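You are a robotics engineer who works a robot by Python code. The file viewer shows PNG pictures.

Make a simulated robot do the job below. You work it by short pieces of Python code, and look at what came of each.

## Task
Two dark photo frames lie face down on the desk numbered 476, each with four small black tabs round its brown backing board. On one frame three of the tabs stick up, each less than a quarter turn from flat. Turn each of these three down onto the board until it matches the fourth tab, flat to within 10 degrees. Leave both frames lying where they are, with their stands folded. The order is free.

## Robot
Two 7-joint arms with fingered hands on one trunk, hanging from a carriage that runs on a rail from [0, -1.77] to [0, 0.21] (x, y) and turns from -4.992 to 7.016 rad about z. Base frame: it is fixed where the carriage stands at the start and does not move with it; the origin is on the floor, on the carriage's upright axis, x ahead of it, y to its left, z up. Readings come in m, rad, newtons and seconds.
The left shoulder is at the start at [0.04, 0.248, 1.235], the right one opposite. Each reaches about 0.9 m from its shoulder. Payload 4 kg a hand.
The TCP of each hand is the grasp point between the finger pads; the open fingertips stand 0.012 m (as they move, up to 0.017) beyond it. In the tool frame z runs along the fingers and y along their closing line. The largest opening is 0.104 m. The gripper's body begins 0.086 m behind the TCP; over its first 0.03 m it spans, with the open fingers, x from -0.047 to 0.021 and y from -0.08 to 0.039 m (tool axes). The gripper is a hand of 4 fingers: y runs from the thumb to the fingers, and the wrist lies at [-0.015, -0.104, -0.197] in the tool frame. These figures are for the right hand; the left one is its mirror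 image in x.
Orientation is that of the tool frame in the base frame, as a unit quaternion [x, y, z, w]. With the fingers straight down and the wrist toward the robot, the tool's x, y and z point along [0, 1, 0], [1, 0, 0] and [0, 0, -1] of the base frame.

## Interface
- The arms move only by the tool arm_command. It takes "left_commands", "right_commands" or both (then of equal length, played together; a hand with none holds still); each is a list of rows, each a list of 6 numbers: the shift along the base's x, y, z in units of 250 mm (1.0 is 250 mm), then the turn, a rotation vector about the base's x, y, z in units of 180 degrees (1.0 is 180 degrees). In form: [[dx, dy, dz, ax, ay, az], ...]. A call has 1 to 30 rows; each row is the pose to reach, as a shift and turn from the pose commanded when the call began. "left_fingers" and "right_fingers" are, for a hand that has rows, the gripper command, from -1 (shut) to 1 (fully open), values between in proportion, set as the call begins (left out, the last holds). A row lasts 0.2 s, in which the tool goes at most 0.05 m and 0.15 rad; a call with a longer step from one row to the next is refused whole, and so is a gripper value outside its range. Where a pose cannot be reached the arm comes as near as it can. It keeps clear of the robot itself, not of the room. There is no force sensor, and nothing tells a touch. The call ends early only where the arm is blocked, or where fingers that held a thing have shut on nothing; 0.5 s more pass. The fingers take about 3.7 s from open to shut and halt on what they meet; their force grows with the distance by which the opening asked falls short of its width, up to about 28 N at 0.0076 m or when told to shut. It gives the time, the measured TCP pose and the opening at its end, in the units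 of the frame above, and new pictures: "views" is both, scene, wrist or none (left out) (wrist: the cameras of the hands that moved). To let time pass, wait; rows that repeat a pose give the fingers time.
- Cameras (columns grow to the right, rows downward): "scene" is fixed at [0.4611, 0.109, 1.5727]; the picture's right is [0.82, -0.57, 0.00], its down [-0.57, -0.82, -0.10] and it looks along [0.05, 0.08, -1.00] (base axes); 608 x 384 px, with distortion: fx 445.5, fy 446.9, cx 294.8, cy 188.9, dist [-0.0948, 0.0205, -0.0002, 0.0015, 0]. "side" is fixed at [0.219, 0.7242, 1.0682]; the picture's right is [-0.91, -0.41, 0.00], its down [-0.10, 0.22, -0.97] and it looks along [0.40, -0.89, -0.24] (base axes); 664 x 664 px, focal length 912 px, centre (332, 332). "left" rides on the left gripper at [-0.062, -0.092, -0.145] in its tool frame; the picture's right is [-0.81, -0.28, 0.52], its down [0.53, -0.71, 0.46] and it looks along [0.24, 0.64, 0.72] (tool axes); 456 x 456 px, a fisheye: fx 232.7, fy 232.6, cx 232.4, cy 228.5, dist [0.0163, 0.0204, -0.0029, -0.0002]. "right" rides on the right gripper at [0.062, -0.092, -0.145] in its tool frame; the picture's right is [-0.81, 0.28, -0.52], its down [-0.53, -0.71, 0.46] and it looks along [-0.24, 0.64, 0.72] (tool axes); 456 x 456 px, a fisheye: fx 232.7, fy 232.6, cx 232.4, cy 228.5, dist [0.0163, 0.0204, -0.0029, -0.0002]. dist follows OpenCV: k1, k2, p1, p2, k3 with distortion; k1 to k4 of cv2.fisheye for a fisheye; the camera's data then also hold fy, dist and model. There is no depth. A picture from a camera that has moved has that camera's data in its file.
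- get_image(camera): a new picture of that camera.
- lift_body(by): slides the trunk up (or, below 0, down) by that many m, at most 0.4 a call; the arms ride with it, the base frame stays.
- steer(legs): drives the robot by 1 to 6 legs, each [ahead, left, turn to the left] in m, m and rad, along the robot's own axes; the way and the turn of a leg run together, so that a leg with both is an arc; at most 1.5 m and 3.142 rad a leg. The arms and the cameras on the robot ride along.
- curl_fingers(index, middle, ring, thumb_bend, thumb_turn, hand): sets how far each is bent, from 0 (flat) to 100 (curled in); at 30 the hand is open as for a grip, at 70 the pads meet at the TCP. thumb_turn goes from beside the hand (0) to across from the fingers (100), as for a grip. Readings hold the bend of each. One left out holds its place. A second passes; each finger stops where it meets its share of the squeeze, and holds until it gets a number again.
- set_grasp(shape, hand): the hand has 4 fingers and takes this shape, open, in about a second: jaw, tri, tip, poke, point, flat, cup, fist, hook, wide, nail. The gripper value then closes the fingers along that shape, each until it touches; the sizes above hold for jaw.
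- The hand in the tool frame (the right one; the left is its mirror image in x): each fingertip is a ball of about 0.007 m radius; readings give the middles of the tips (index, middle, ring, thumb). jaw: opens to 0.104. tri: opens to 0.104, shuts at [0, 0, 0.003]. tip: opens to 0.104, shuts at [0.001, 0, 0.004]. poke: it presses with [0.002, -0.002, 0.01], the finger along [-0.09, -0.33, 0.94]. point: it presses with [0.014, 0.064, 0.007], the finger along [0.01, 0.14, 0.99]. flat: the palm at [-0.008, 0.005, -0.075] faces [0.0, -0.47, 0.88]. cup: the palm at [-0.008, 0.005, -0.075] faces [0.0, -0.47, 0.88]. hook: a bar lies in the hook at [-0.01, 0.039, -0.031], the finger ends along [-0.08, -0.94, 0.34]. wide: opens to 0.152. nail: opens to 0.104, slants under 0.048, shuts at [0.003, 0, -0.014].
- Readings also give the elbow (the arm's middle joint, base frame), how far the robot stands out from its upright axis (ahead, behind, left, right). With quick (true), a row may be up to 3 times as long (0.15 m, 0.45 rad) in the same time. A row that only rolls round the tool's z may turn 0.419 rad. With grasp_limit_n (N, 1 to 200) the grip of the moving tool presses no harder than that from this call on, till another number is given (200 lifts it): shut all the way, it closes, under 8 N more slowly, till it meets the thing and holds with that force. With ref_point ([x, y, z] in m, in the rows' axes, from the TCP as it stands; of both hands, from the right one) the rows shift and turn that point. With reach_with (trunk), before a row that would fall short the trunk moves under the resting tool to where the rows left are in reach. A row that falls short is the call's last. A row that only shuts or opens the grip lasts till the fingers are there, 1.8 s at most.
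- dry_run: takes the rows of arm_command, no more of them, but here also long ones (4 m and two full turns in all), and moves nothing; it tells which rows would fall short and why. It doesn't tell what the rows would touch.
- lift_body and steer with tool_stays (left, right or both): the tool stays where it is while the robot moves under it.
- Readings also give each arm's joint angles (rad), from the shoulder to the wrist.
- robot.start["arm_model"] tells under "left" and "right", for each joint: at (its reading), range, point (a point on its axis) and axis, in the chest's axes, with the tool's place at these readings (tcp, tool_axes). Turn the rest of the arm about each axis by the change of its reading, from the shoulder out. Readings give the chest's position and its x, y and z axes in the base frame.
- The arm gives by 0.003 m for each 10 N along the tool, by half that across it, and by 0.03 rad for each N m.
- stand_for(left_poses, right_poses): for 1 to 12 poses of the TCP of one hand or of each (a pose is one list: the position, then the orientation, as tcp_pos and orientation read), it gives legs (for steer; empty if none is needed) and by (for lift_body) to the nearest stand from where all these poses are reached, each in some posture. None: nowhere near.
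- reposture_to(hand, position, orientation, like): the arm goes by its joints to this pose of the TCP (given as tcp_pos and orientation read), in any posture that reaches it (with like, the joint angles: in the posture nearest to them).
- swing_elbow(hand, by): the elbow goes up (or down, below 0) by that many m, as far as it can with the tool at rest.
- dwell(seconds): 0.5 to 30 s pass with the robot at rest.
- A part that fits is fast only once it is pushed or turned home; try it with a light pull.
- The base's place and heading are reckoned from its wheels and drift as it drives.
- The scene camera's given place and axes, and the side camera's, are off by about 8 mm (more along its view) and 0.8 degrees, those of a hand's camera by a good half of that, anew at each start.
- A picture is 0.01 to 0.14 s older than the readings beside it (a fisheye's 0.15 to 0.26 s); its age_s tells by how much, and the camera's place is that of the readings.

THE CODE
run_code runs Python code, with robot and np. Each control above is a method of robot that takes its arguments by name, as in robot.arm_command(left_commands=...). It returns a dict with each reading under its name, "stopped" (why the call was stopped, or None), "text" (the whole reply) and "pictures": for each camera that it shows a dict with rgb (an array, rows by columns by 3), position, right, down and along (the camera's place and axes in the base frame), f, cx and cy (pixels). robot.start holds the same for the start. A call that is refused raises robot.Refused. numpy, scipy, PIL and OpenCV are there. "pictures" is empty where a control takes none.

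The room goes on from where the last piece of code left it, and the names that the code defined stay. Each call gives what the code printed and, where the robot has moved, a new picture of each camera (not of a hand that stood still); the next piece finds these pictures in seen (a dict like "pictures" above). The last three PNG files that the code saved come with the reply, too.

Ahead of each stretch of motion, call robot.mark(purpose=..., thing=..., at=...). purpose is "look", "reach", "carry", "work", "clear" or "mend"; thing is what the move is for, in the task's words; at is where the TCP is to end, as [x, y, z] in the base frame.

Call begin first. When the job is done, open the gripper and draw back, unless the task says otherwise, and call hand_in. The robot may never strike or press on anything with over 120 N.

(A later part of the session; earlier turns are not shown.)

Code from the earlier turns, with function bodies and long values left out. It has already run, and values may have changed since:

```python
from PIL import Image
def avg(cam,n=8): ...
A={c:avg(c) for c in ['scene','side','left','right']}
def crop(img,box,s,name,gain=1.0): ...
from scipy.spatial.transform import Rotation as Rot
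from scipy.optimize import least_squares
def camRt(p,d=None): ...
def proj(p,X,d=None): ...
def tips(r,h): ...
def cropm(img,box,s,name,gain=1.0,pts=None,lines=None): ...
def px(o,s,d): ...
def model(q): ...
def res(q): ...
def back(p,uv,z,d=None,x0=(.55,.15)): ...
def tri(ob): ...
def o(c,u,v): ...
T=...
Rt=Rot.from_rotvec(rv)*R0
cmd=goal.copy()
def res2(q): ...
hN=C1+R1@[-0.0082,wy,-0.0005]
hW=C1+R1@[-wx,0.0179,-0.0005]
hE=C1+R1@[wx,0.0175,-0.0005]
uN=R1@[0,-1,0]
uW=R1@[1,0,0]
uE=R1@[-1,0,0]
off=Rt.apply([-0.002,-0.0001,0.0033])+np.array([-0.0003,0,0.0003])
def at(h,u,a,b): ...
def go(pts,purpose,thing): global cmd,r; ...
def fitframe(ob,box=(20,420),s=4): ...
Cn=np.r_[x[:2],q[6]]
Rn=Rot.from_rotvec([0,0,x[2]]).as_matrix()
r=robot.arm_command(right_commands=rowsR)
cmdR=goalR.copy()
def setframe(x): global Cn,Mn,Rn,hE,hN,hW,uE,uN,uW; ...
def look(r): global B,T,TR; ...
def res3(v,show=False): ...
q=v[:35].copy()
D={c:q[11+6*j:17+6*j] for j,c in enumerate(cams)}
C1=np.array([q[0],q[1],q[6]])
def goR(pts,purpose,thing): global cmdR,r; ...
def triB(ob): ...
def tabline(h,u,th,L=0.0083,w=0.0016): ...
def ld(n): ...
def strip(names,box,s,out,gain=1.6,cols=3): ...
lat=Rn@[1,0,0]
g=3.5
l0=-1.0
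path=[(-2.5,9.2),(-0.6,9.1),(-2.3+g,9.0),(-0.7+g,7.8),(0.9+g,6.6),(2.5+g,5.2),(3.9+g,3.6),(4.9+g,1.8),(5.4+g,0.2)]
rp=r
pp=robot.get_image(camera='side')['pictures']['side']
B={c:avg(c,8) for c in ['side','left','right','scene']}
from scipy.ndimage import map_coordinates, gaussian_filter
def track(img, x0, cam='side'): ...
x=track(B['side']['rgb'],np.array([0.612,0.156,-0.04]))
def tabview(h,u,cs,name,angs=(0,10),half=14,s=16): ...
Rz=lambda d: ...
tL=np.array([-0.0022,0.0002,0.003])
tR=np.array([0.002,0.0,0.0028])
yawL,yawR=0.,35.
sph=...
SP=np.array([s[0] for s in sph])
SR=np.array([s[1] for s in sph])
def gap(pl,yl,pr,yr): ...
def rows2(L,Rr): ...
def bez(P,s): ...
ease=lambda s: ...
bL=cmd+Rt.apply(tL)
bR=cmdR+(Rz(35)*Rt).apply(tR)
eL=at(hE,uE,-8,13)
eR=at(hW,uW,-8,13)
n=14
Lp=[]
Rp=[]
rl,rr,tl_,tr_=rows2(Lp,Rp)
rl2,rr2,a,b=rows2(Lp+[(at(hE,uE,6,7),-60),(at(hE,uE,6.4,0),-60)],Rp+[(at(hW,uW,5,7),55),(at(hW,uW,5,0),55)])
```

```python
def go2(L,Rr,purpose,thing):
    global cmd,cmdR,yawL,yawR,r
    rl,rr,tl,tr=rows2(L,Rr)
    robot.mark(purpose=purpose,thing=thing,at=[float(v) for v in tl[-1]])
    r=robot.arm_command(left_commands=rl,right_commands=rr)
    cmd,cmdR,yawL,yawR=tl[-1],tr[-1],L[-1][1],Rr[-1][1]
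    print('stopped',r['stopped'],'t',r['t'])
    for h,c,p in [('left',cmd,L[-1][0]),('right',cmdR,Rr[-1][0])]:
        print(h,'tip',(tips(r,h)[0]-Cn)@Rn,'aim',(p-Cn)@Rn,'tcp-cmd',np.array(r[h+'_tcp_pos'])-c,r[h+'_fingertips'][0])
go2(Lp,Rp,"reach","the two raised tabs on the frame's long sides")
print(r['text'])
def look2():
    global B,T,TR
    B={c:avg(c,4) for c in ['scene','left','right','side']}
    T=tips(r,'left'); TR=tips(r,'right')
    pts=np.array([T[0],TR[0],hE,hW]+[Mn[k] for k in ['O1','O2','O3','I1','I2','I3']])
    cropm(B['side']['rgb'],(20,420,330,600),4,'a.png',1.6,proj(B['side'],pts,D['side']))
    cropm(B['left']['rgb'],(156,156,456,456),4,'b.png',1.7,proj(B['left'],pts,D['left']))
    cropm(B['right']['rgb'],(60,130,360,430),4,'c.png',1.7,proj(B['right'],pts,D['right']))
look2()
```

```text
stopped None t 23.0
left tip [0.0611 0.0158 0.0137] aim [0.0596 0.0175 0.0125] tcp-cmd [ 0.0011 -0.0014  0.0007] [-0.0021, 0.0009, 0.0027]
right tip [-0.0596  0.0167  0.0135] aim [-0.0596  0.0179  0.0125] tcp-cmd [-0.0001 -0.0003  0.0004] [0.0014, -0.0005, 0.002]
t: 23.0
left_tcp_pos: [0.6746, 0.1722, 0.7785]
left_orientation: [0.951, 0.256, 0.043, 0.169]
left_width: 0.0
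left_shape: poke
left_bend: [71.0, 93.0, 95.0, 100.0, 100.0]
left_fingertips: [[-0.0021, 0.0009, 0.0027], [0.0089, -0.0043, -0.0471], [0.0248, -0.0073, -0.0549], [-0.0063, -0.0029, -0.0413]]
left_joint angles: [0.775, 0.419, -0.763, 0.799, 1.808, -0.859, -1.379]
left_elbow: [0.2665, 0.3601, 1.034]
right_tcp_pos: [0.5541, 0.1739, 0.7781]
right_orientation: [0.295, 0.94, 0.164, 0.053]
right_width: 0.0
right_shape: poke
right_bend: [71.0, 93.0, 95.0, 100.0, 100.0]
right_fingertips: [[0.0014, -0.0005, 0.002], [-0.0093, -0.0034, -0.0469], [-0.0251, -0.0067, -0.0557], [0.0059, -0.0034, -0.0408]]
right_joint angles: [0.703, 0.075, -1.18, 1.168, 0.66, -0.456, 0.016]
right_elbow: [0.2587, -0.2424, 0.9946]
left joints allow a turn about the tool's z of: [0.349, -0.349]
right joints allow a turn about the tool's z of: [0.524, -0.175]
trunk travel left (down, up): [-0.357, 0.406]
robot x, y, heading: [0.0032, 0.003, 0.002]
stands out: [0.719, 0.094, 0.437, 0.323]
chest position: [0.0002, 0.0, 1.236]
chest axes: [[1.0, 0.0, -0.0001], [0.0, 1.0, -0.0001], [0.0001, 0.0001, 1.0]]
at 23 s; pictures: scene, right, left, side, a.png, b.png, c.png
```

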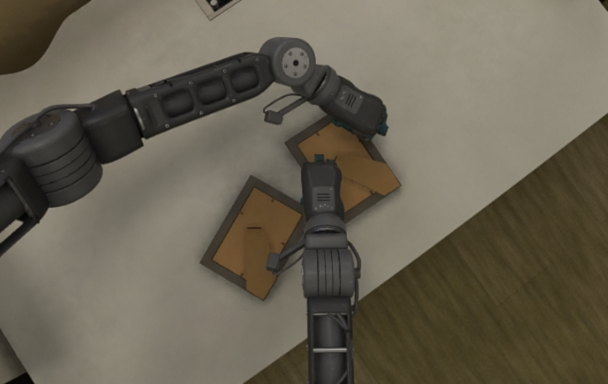

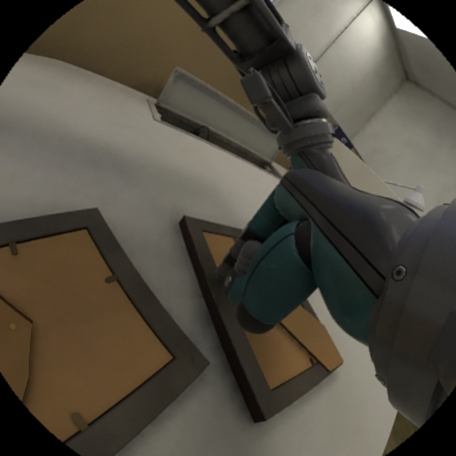

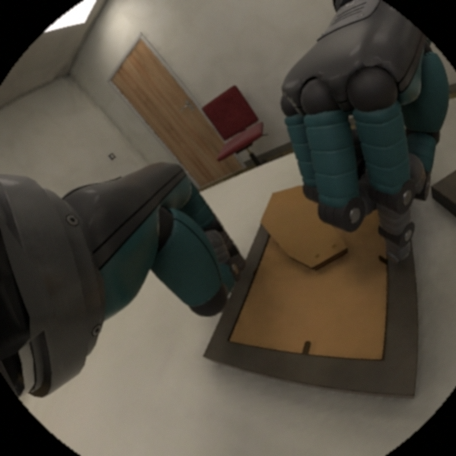

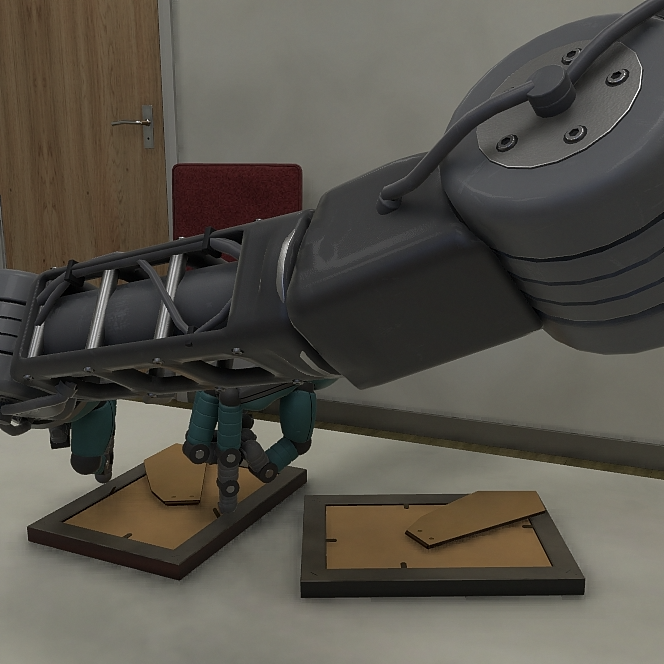

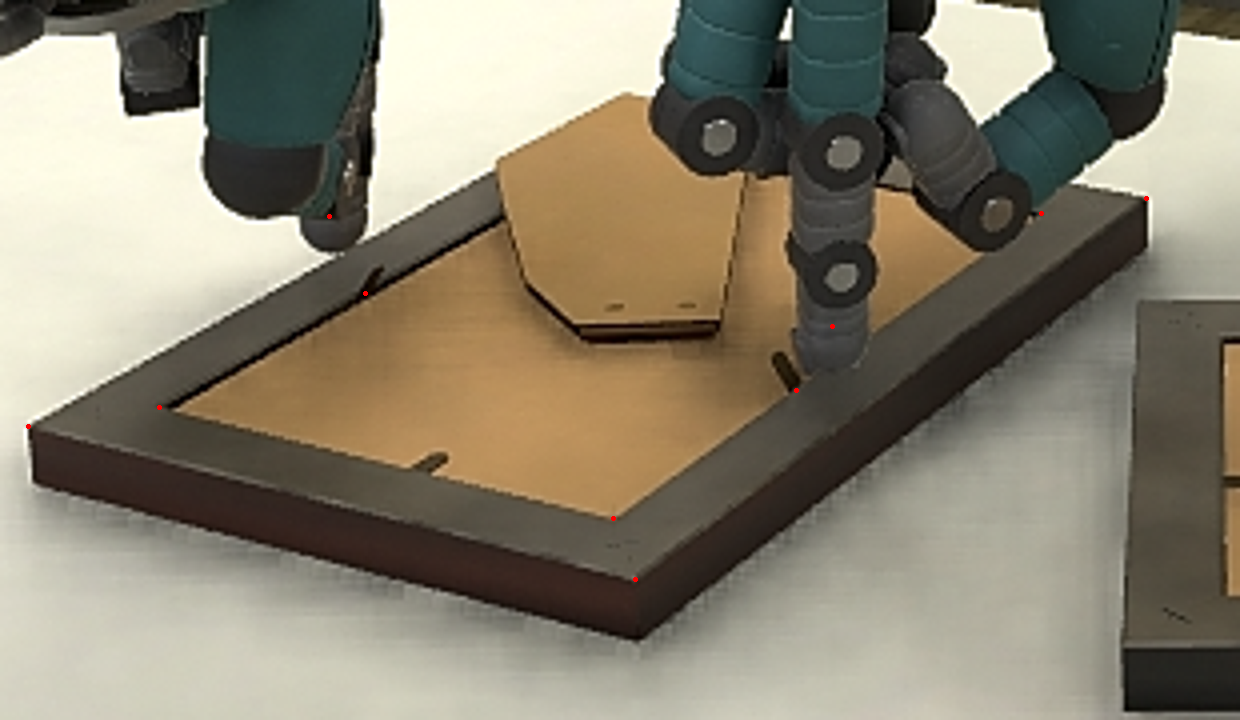

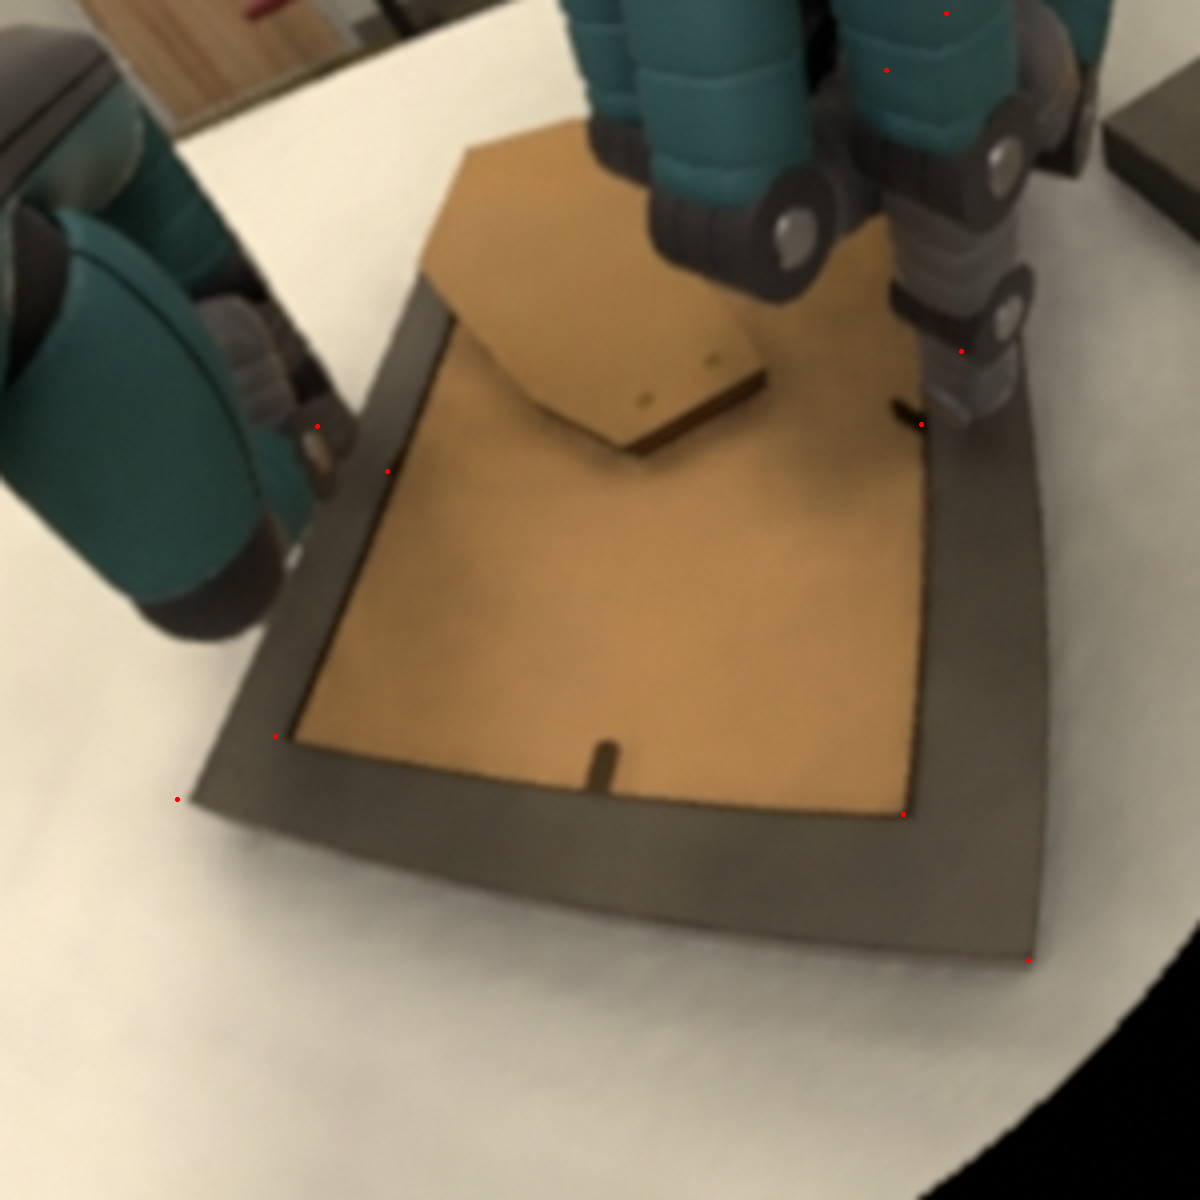

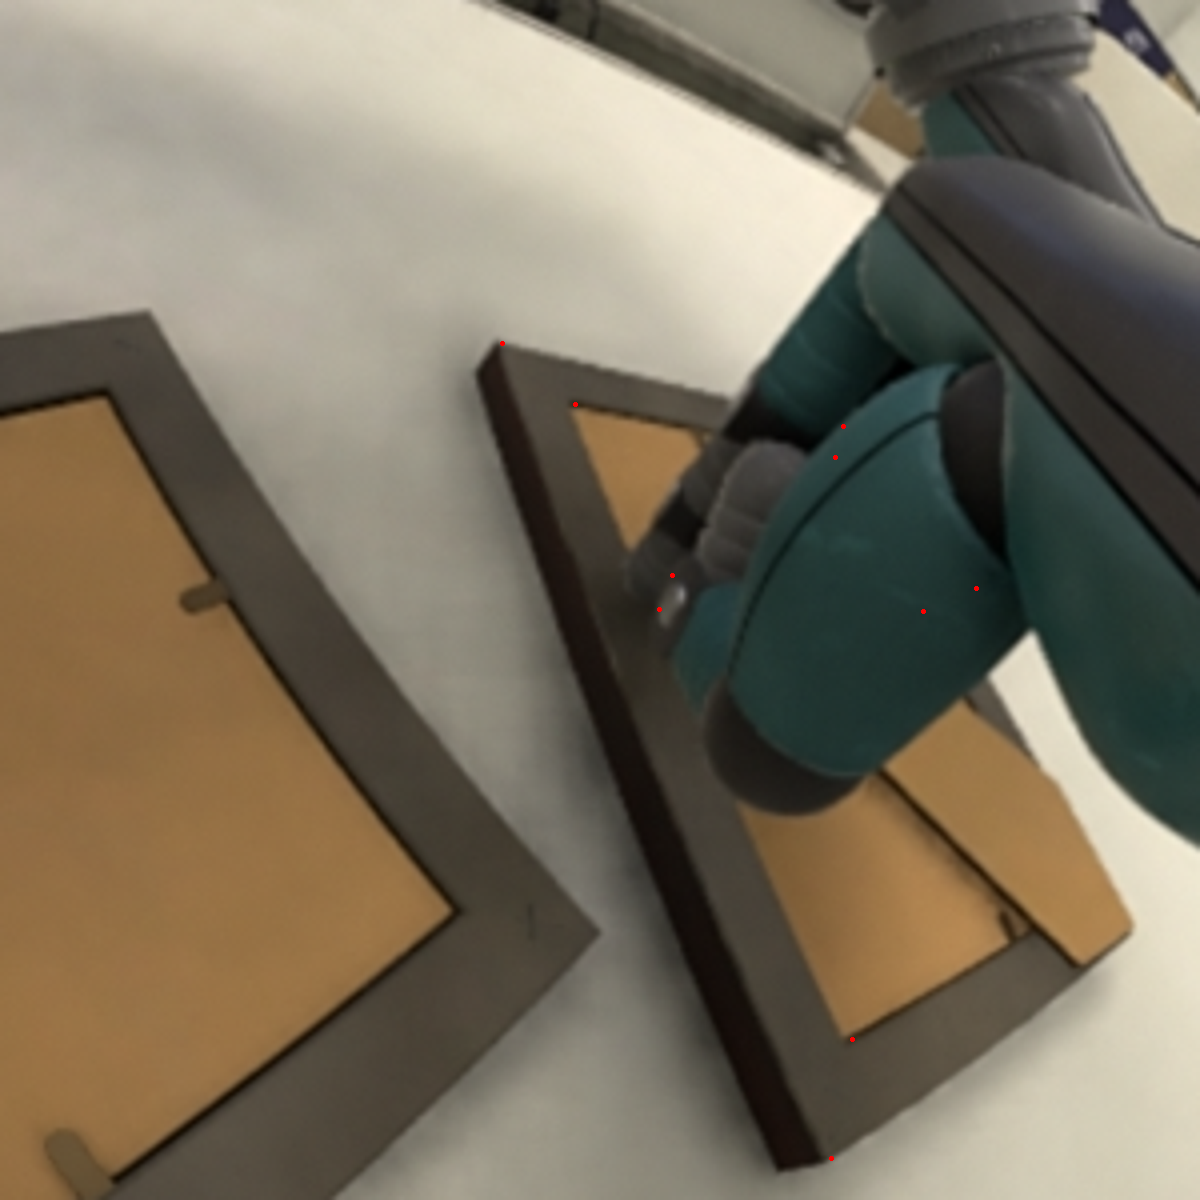

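```python
x=fitframe(dict(O1=(29,427),O2=(638,580),O3=(1147,199),I1=(163,408),I2=(618,520))); setframe(x)
def pnp(c,ob):
    ks=list(ob)
    f=lambda d:np.r_[((proj(B[c],np.array([Mn[k] for k in ks]),d)-np.array([ob[k] for k in ks]))/.5).ravel(),(d-D[c])/[.002,.002,.002,.005,.005,.005]]
    s=least_squares(f,D[c]); print(c,s.x-D[c],s.fun.round(1)); return s.x
dd=dict(D)
dd['left']=pnp('left',px((156,156),4,dict(O1=(189,802),I1=(285,738),I2=(913,818),O2=(1035,962),Q2=(1102,122))))
dd['right']=pnp('right',px((60,130),4,dict(O2=(501,343),I2=(572,403),O3=(828,1160),I3=(846,1042),Q1=(149,310),Q2=(601,933),J1=(110,388),J2=(463,912))))
def tri3(ob):
    s=least_squares(lambda X:np.concatenate([proj(B[c],X,dd[c])[0]-np.array(uv) for c,uv in ob.items()]),C1); return (s.x-Cn)@Rn,s.fun.round(1)
print('L',tri3(dict(side=(20+333/4,420+219/4),left=(156+328/4,156+429/4))),(T[0]-Cn)@Rn,(eL-Cn)@Rn)
print('R',tri3(dict(side=(20+832/4,420+336/4),left=(156+968/4,156+372/4),right=(60+657/4,130+569/4))),(TR[0]-Cn)@Rn,(eR-Cn)@Rn)
for z in (.012,.013,.014): print(z,(back(B['side'],(20+333/4,420+219/4),q[6]+z,D['side'])-Cn)@Rn,(back(B['left'],(156+328/4,156+429/4),q[6]+z,dd['left'])-Cn)@Rn)
print('W base',(back(B['left'],(156+925/4,156+422/4),q[6],dd['left'])-Cn)@Rn)
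cropm(B['left']['rgb'],(220,240,280,300),12,'a.png',2.6,lines=[proj(B['left'],tabline(hE,uE,54),dd['left'])])
cropm(B['left']['rgb'],(365,225,425,285),12,'b.png',2.2,lines=[proj(B['left'],tabline(hW,uW,58),dd['left'])])
```

```text
pose [ 0.6116  0.1561 -0.0337] moved [0.0024 0.0042 0.0371] res [ 0.4  0.   0.3  0.1  0.1 -0.  -0.4  0.1 -0.4 -0.2]
left [-0.0011 -0.0011 -0.0007 -0.0026 -0.0027 -0.0014] [-0.7  0.1  0.3  0.7 -0.5 -0.4  0.2 -0.3  0.4 -0.  -0.6 -0.6 -0.3 -0.5 -0.5 -0.3]
right [ 0.0017  0.0004  0.0007  0.0004 -0.0042  0.0007] [-1.9 -0.4 -0.6 -0.  -1.5  1.   0.4  0.1  1.2  0.1  1.2 -0.3 -0.4 -0.2  1.  -0.1  0.8  0.2  0.3  0.1 -0.8  0.1]
L (array([0.0609, 0.0153, 0.0134]), array([-0.1, -0.1,  0.2,  0. ])) [0.0616 0.0156 0.0137] [0.0601 0.0173 0.0125]
R (array([-0.0595,  0.0186,  0.0124]), array([-0.5,  0. ,  0.7,  0.1,  0.6,  0.3])) [-0.0591  0.0168  0.0135] [-0.0592  0.018   0.0125]
0.012 [0.063  0.0128 0.012 ] [0.0627 0.0141 0.012 ]
0.013 [0.0614 0.0147 0.013 ] [0.0616 0.015  0.013 ]
0.014 [0.0597 0.0166 0.014 ] [0.0604 0.0158 0.014 ]
W base [-0.0511  0.0169  0.    ]
at 23 s; pictures: a.png, b.png
```

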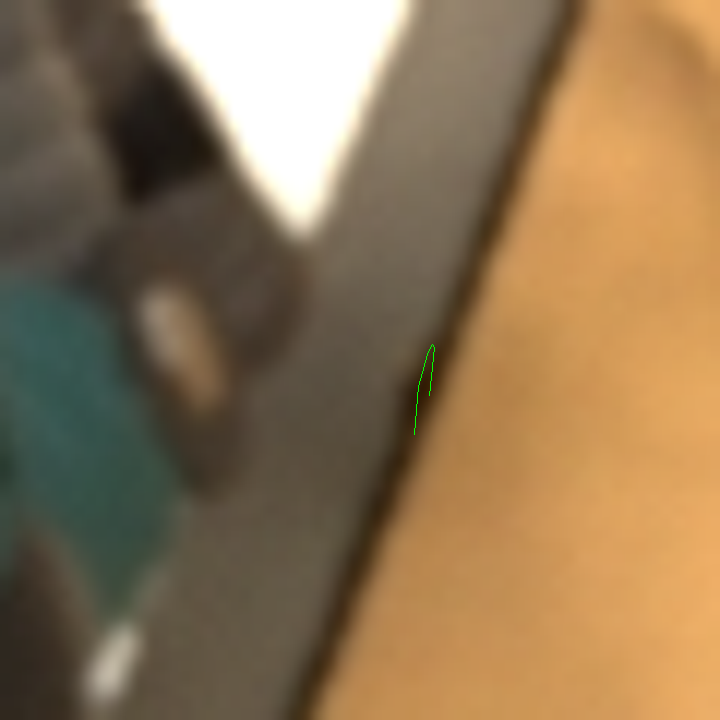

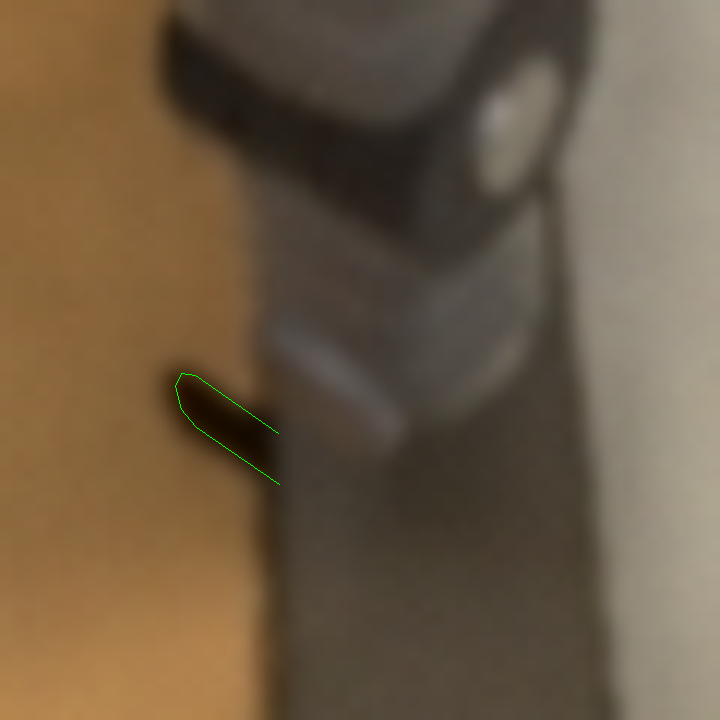

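```python
path=[(-5.2,10.6,0),(-2.8,9.2,0),(-0.9,7.9,.3),(0.7,6.6,.6),(2.2,5.2,.8),(3.7,3.6,.9),(4.8,1.8,1),(5.4,0.3,1)]
cL=lambda f:Rn@np.array([-1.0-0.8*f,1.8+1.2*f,-0.7])/1000
cR=lambda f:Rn@np.array([0.2-0.6*f*f,-0.5-0.8*f**3,0])/1000
go2([(at(hE,uE,a,b)+cL(f),-60) for a,b,f in path],[(at(hW,uW,a,b)+cR(f),55) for a,b,f in path],"work","the two raised tabs on the frame's long sides")
pp=robot.get_image(camera='side')['pictures']['side']
if r['stopped'] is None:
    up=[(5.4,10),(2,22),(-4,32)]
    go2([(at(hE,uE,a,b)+cL(1),-60) for a,b in up],[(at(hW,uW,a,b)+cR(1),55) for a,b in up],"clear","the two tabs on the frame's long sides")
look2()
cropm(pp['rgb'],(20,420,330,600),4,'c.png',1.6)
```

```text
stopped None t 25.1
left tip [0.0509 0.0193 0.006 ] aim [ 0.0444  0.0205 -0.0009] tcp-cmd [ 0.0051 -0.0002  0.007 ] [-0.0017, 0.0017, 0.0037]
right tip [-0.0456  0.0198  0.0044] aim [-0.0466  0.0166 -0.0002] tcp-cmd [0.0009 0.0025 0.0044] [0.0023, 0.0007, 0.0029]
stopped None t 26.4
left tip [0.0537 0.021  0.0325] aim [0.0538 0.0205 0.0308] tcp-cmd [-0.0005  0.0006  0.0016] [-0.0019, 0.0005, 0.003]
right tip [-0.0552  0.0167  0.0304] aim [-0.056   0.0166  0.0315] tcp-cmd [ 0.0006 -0.0007 -0.0013] [0.0023, 0.0007, 0.0029]
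at 26 s; pictures: scene, right, left, side, a.png, b.png, c.png
```

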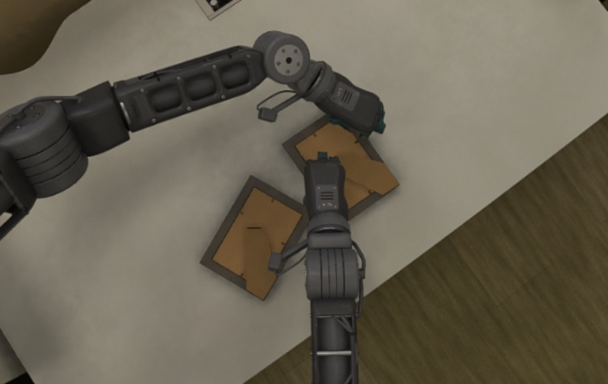

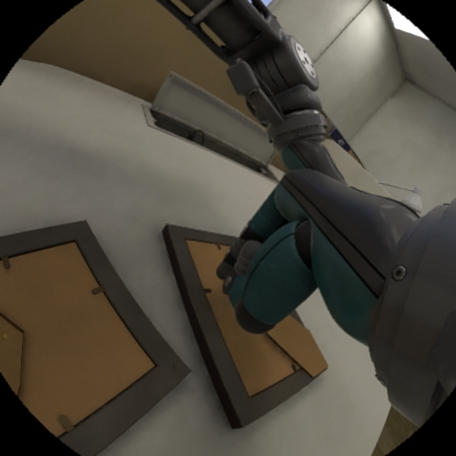

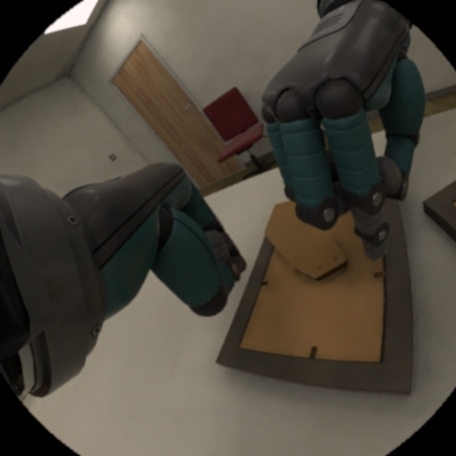

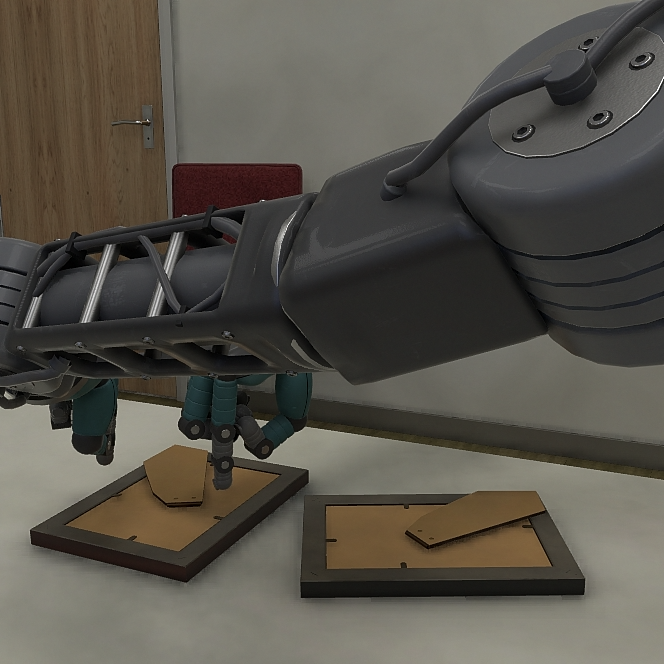

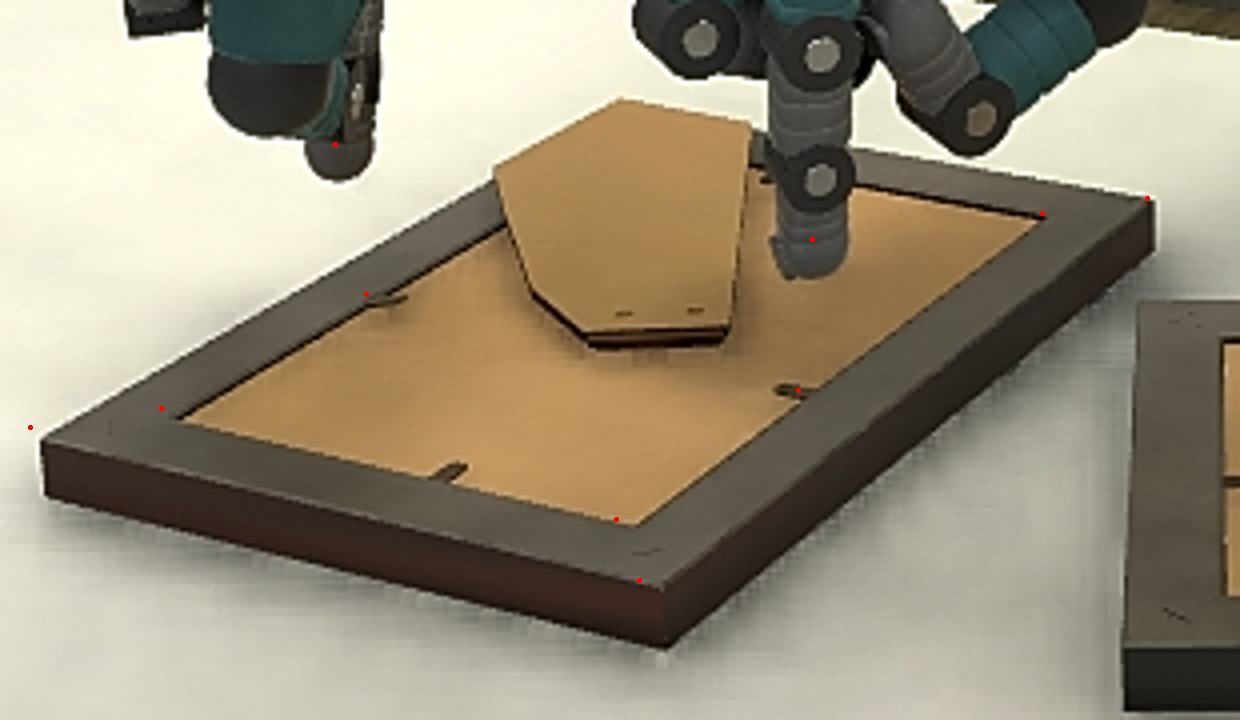

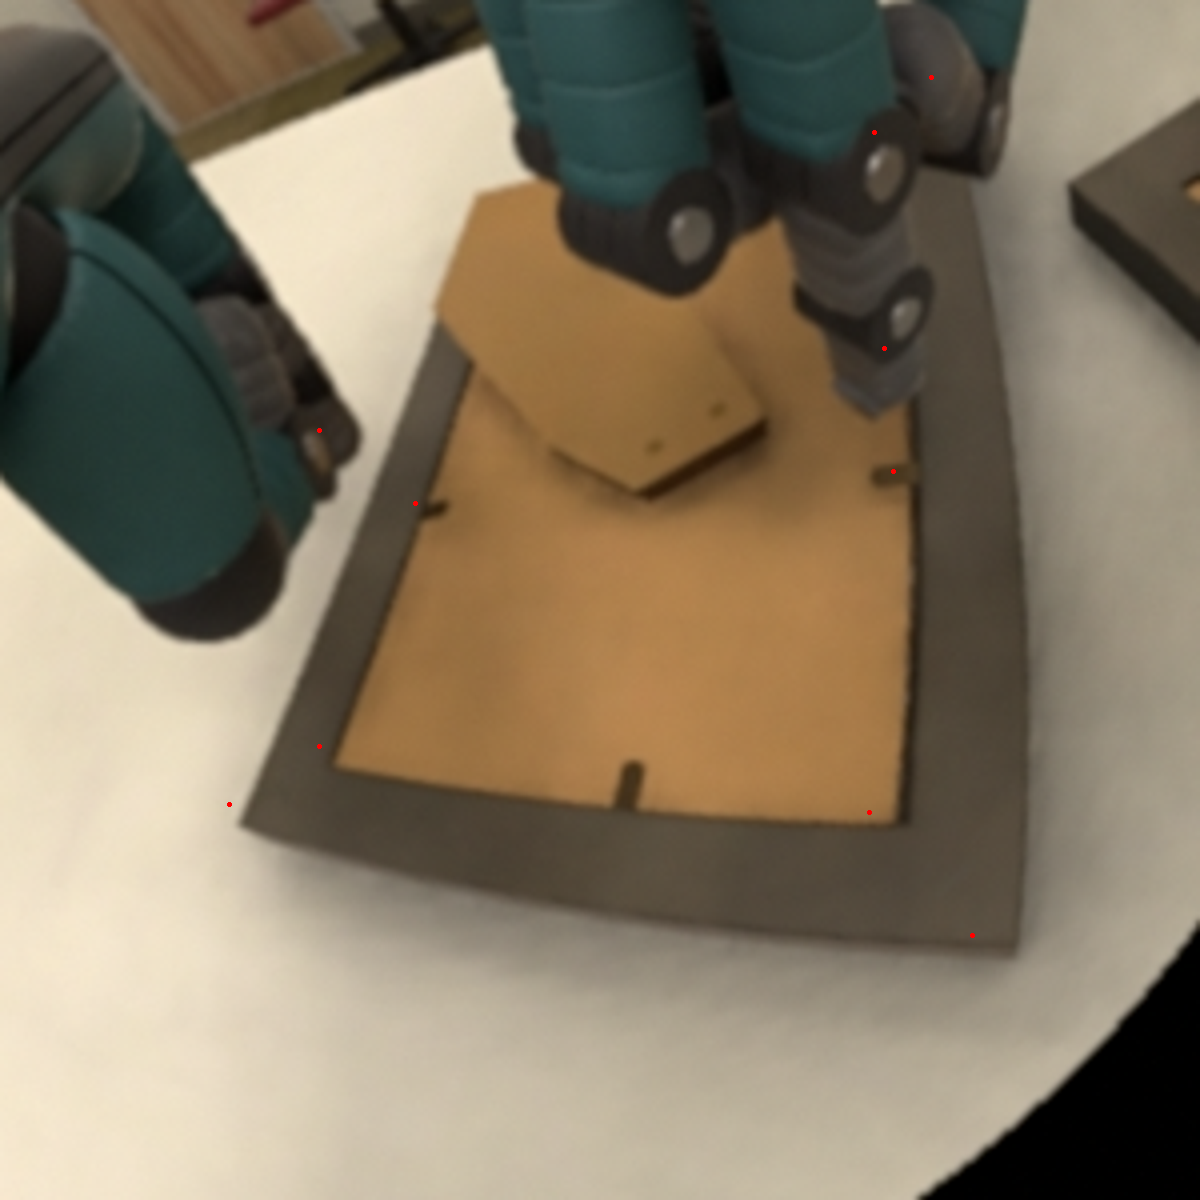

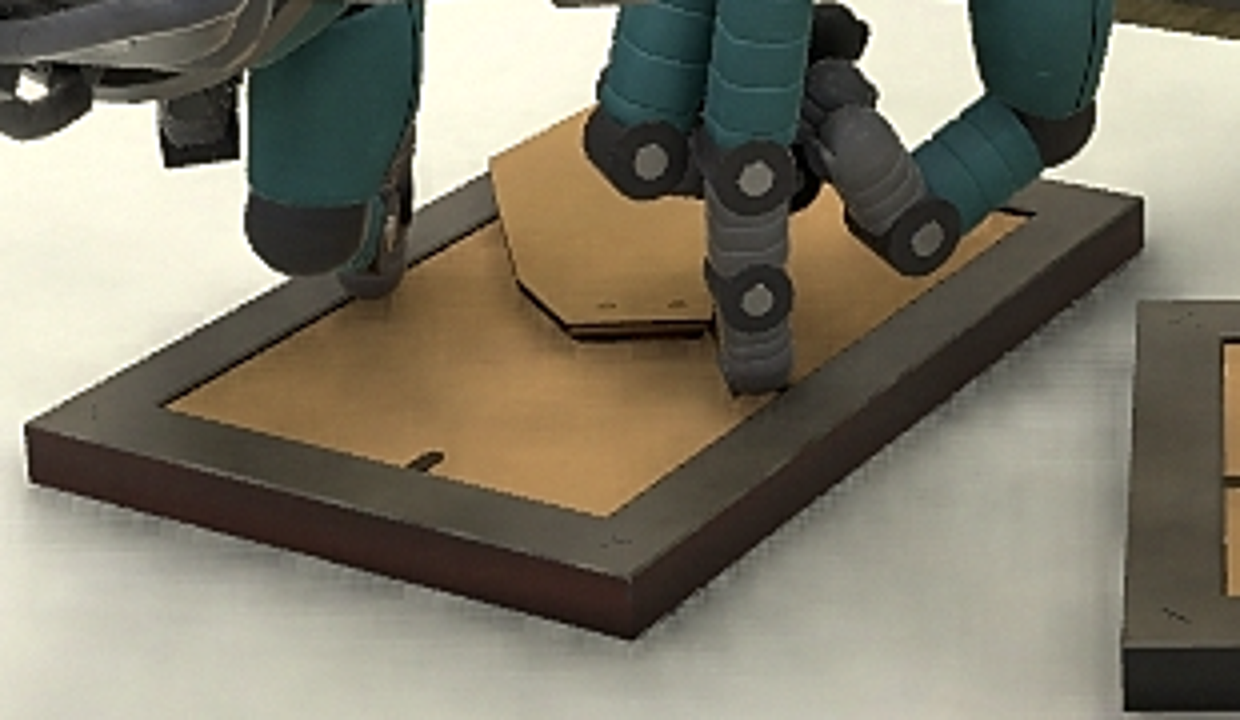

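```python
B={c:avg(c,8) for c in ['side','left','right','scene']}
x=fitframe(dict(O1=(40,439),O2=(666,588),O3=(1154,201),I1=(173,419),I2=(641,527),I3=(1048,217))); setframe(x)
dd['left']=pnp('left',px((156,156),4,dict(O1=(238,826),I1=(329,767),I2=(909,826),O2=(1019,954),Q2=(1068,186))))
tabview(hW,uW,['side','left','right'],'a.png',(0,10),half=15,s=15)
tabview(hE,uE,['side','left','scene'],'b.png',(0,25))
```

```text
pose [ 0.608   0.158  -0.0119] moved [-0.0012  0.0061  0.0588] res [ 0.3  0.2  0.1 -0.  -0.1 -0.1 -0.   0.2 -0.4 -0.   0.2 -0.3]
left [ 0.0009 -0.0001  0.0022 -0.0021 -0.001  -0.0033] [-0.5  1.1  0.3  0.2 -0.6  0.5 -0.3 -1.5  1.1 -0.1  0.4 -0.   1.1 -0.4 -0.2 -0.7]
at 26 s; pictures: a.png, b.png
```

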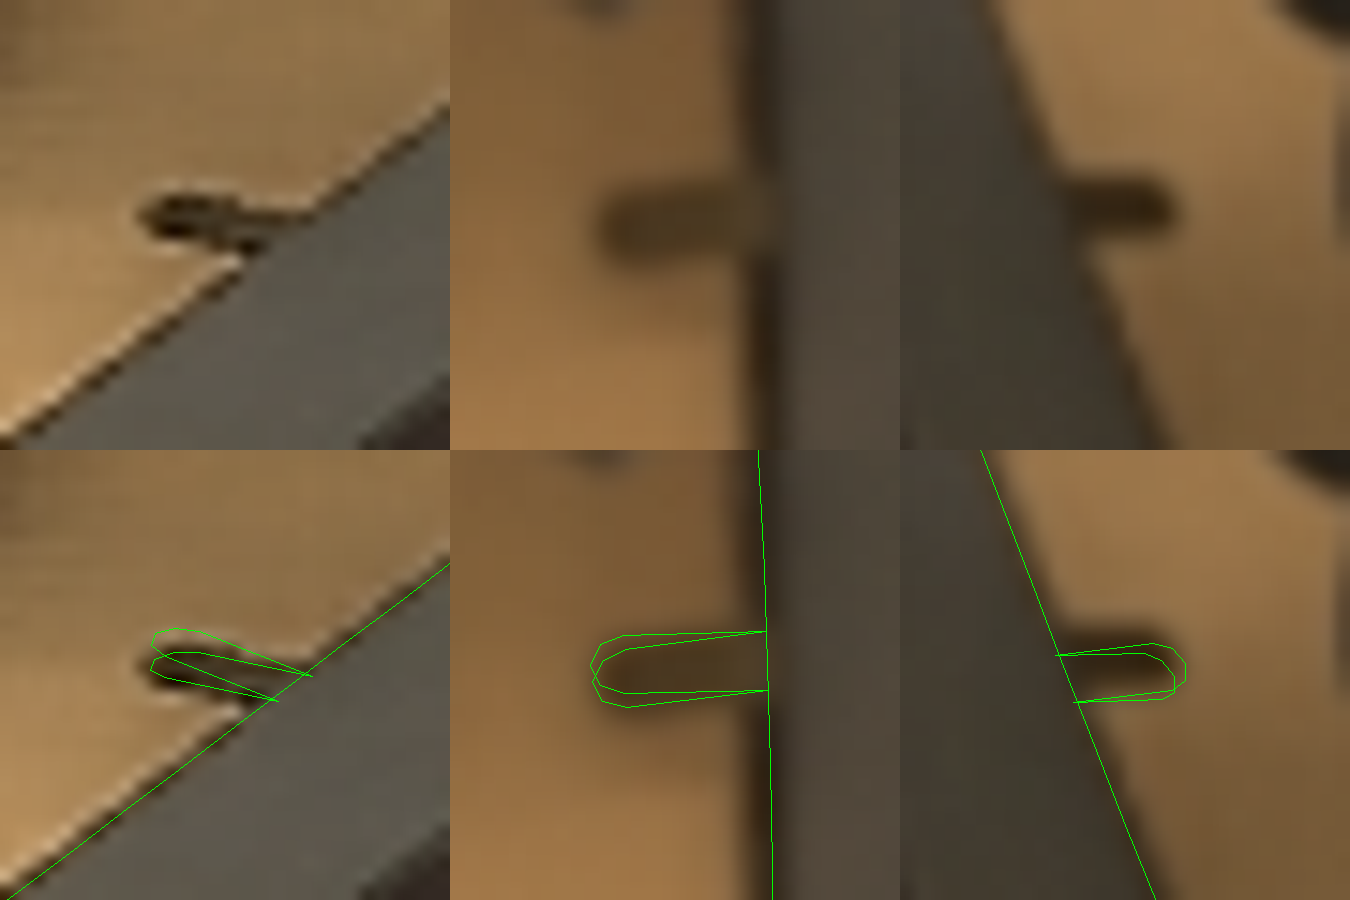

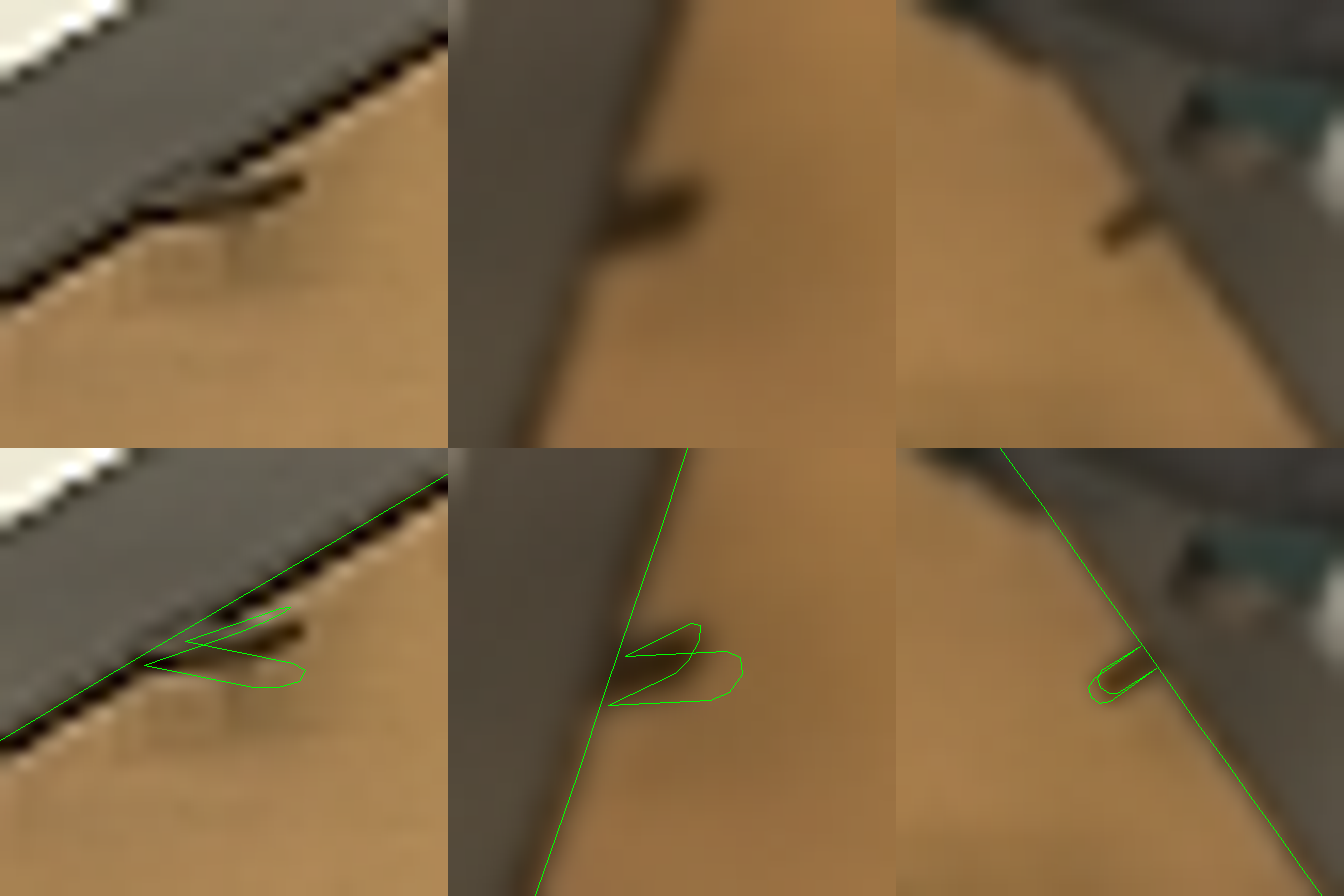

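```python
def goL(L,purpose,thing):
    global cmd,yawL,r
    rl,_,tl,_=rows2(L,[])
    robot.mark(purpose=purpose,thing=thing,at=[float(v) for v in tl[-1]])
    r=robot.arm_command(left_commands=rl); cmd,yawL=tl[-1],L[-1][1]
    print('stopped',r['stopped'],'t',r['t'],'tip',(tips(r,'left')[0]-Cn)@Rn,'aim',(L[-1][0]-Cn)@Rn)
cL=lambda f:Rn@np.array([-0.5,0.5+0.9*f,-0.7])/1000
goL([(at(hE,uE,a,b)+cL(f),-60) for a,b,f in [(-2,26,0),(3.5,18,0),(4.8,12,0),(5,8.8,0),(5.8,6.3,.3),(6.8,4.0,.6),(7.7,2.2,.9),(8.3,1.0,1)]],"work","last raised tab, on the frame's far long side")
pp=robot.get_image(camera='side')['pictures']['side']
goL([(at(hE,uE,a,b)+cL(f),-60) for a,b,f in [(6.8,4.5,.5),(5.5,9,0),(2,22,0),(-4,32,0)]],"clear","last tab, on the frame's far long side")
look2()
cropm(pp['rgb'],(20,420,330,600),4,'c.png',1.6)
```

```text
stopped None t 28.2 tip [0.0471 0.0186 0.0038] aim [ 0.0428  0.0189 -0.0002]
stopped None t 29.5 tip [0.0533 0.0201 0.0311] aim [0.0551 0.018  0.0308]
at 29 s; pictures: scene, side, a.png, b.png, c.png
```

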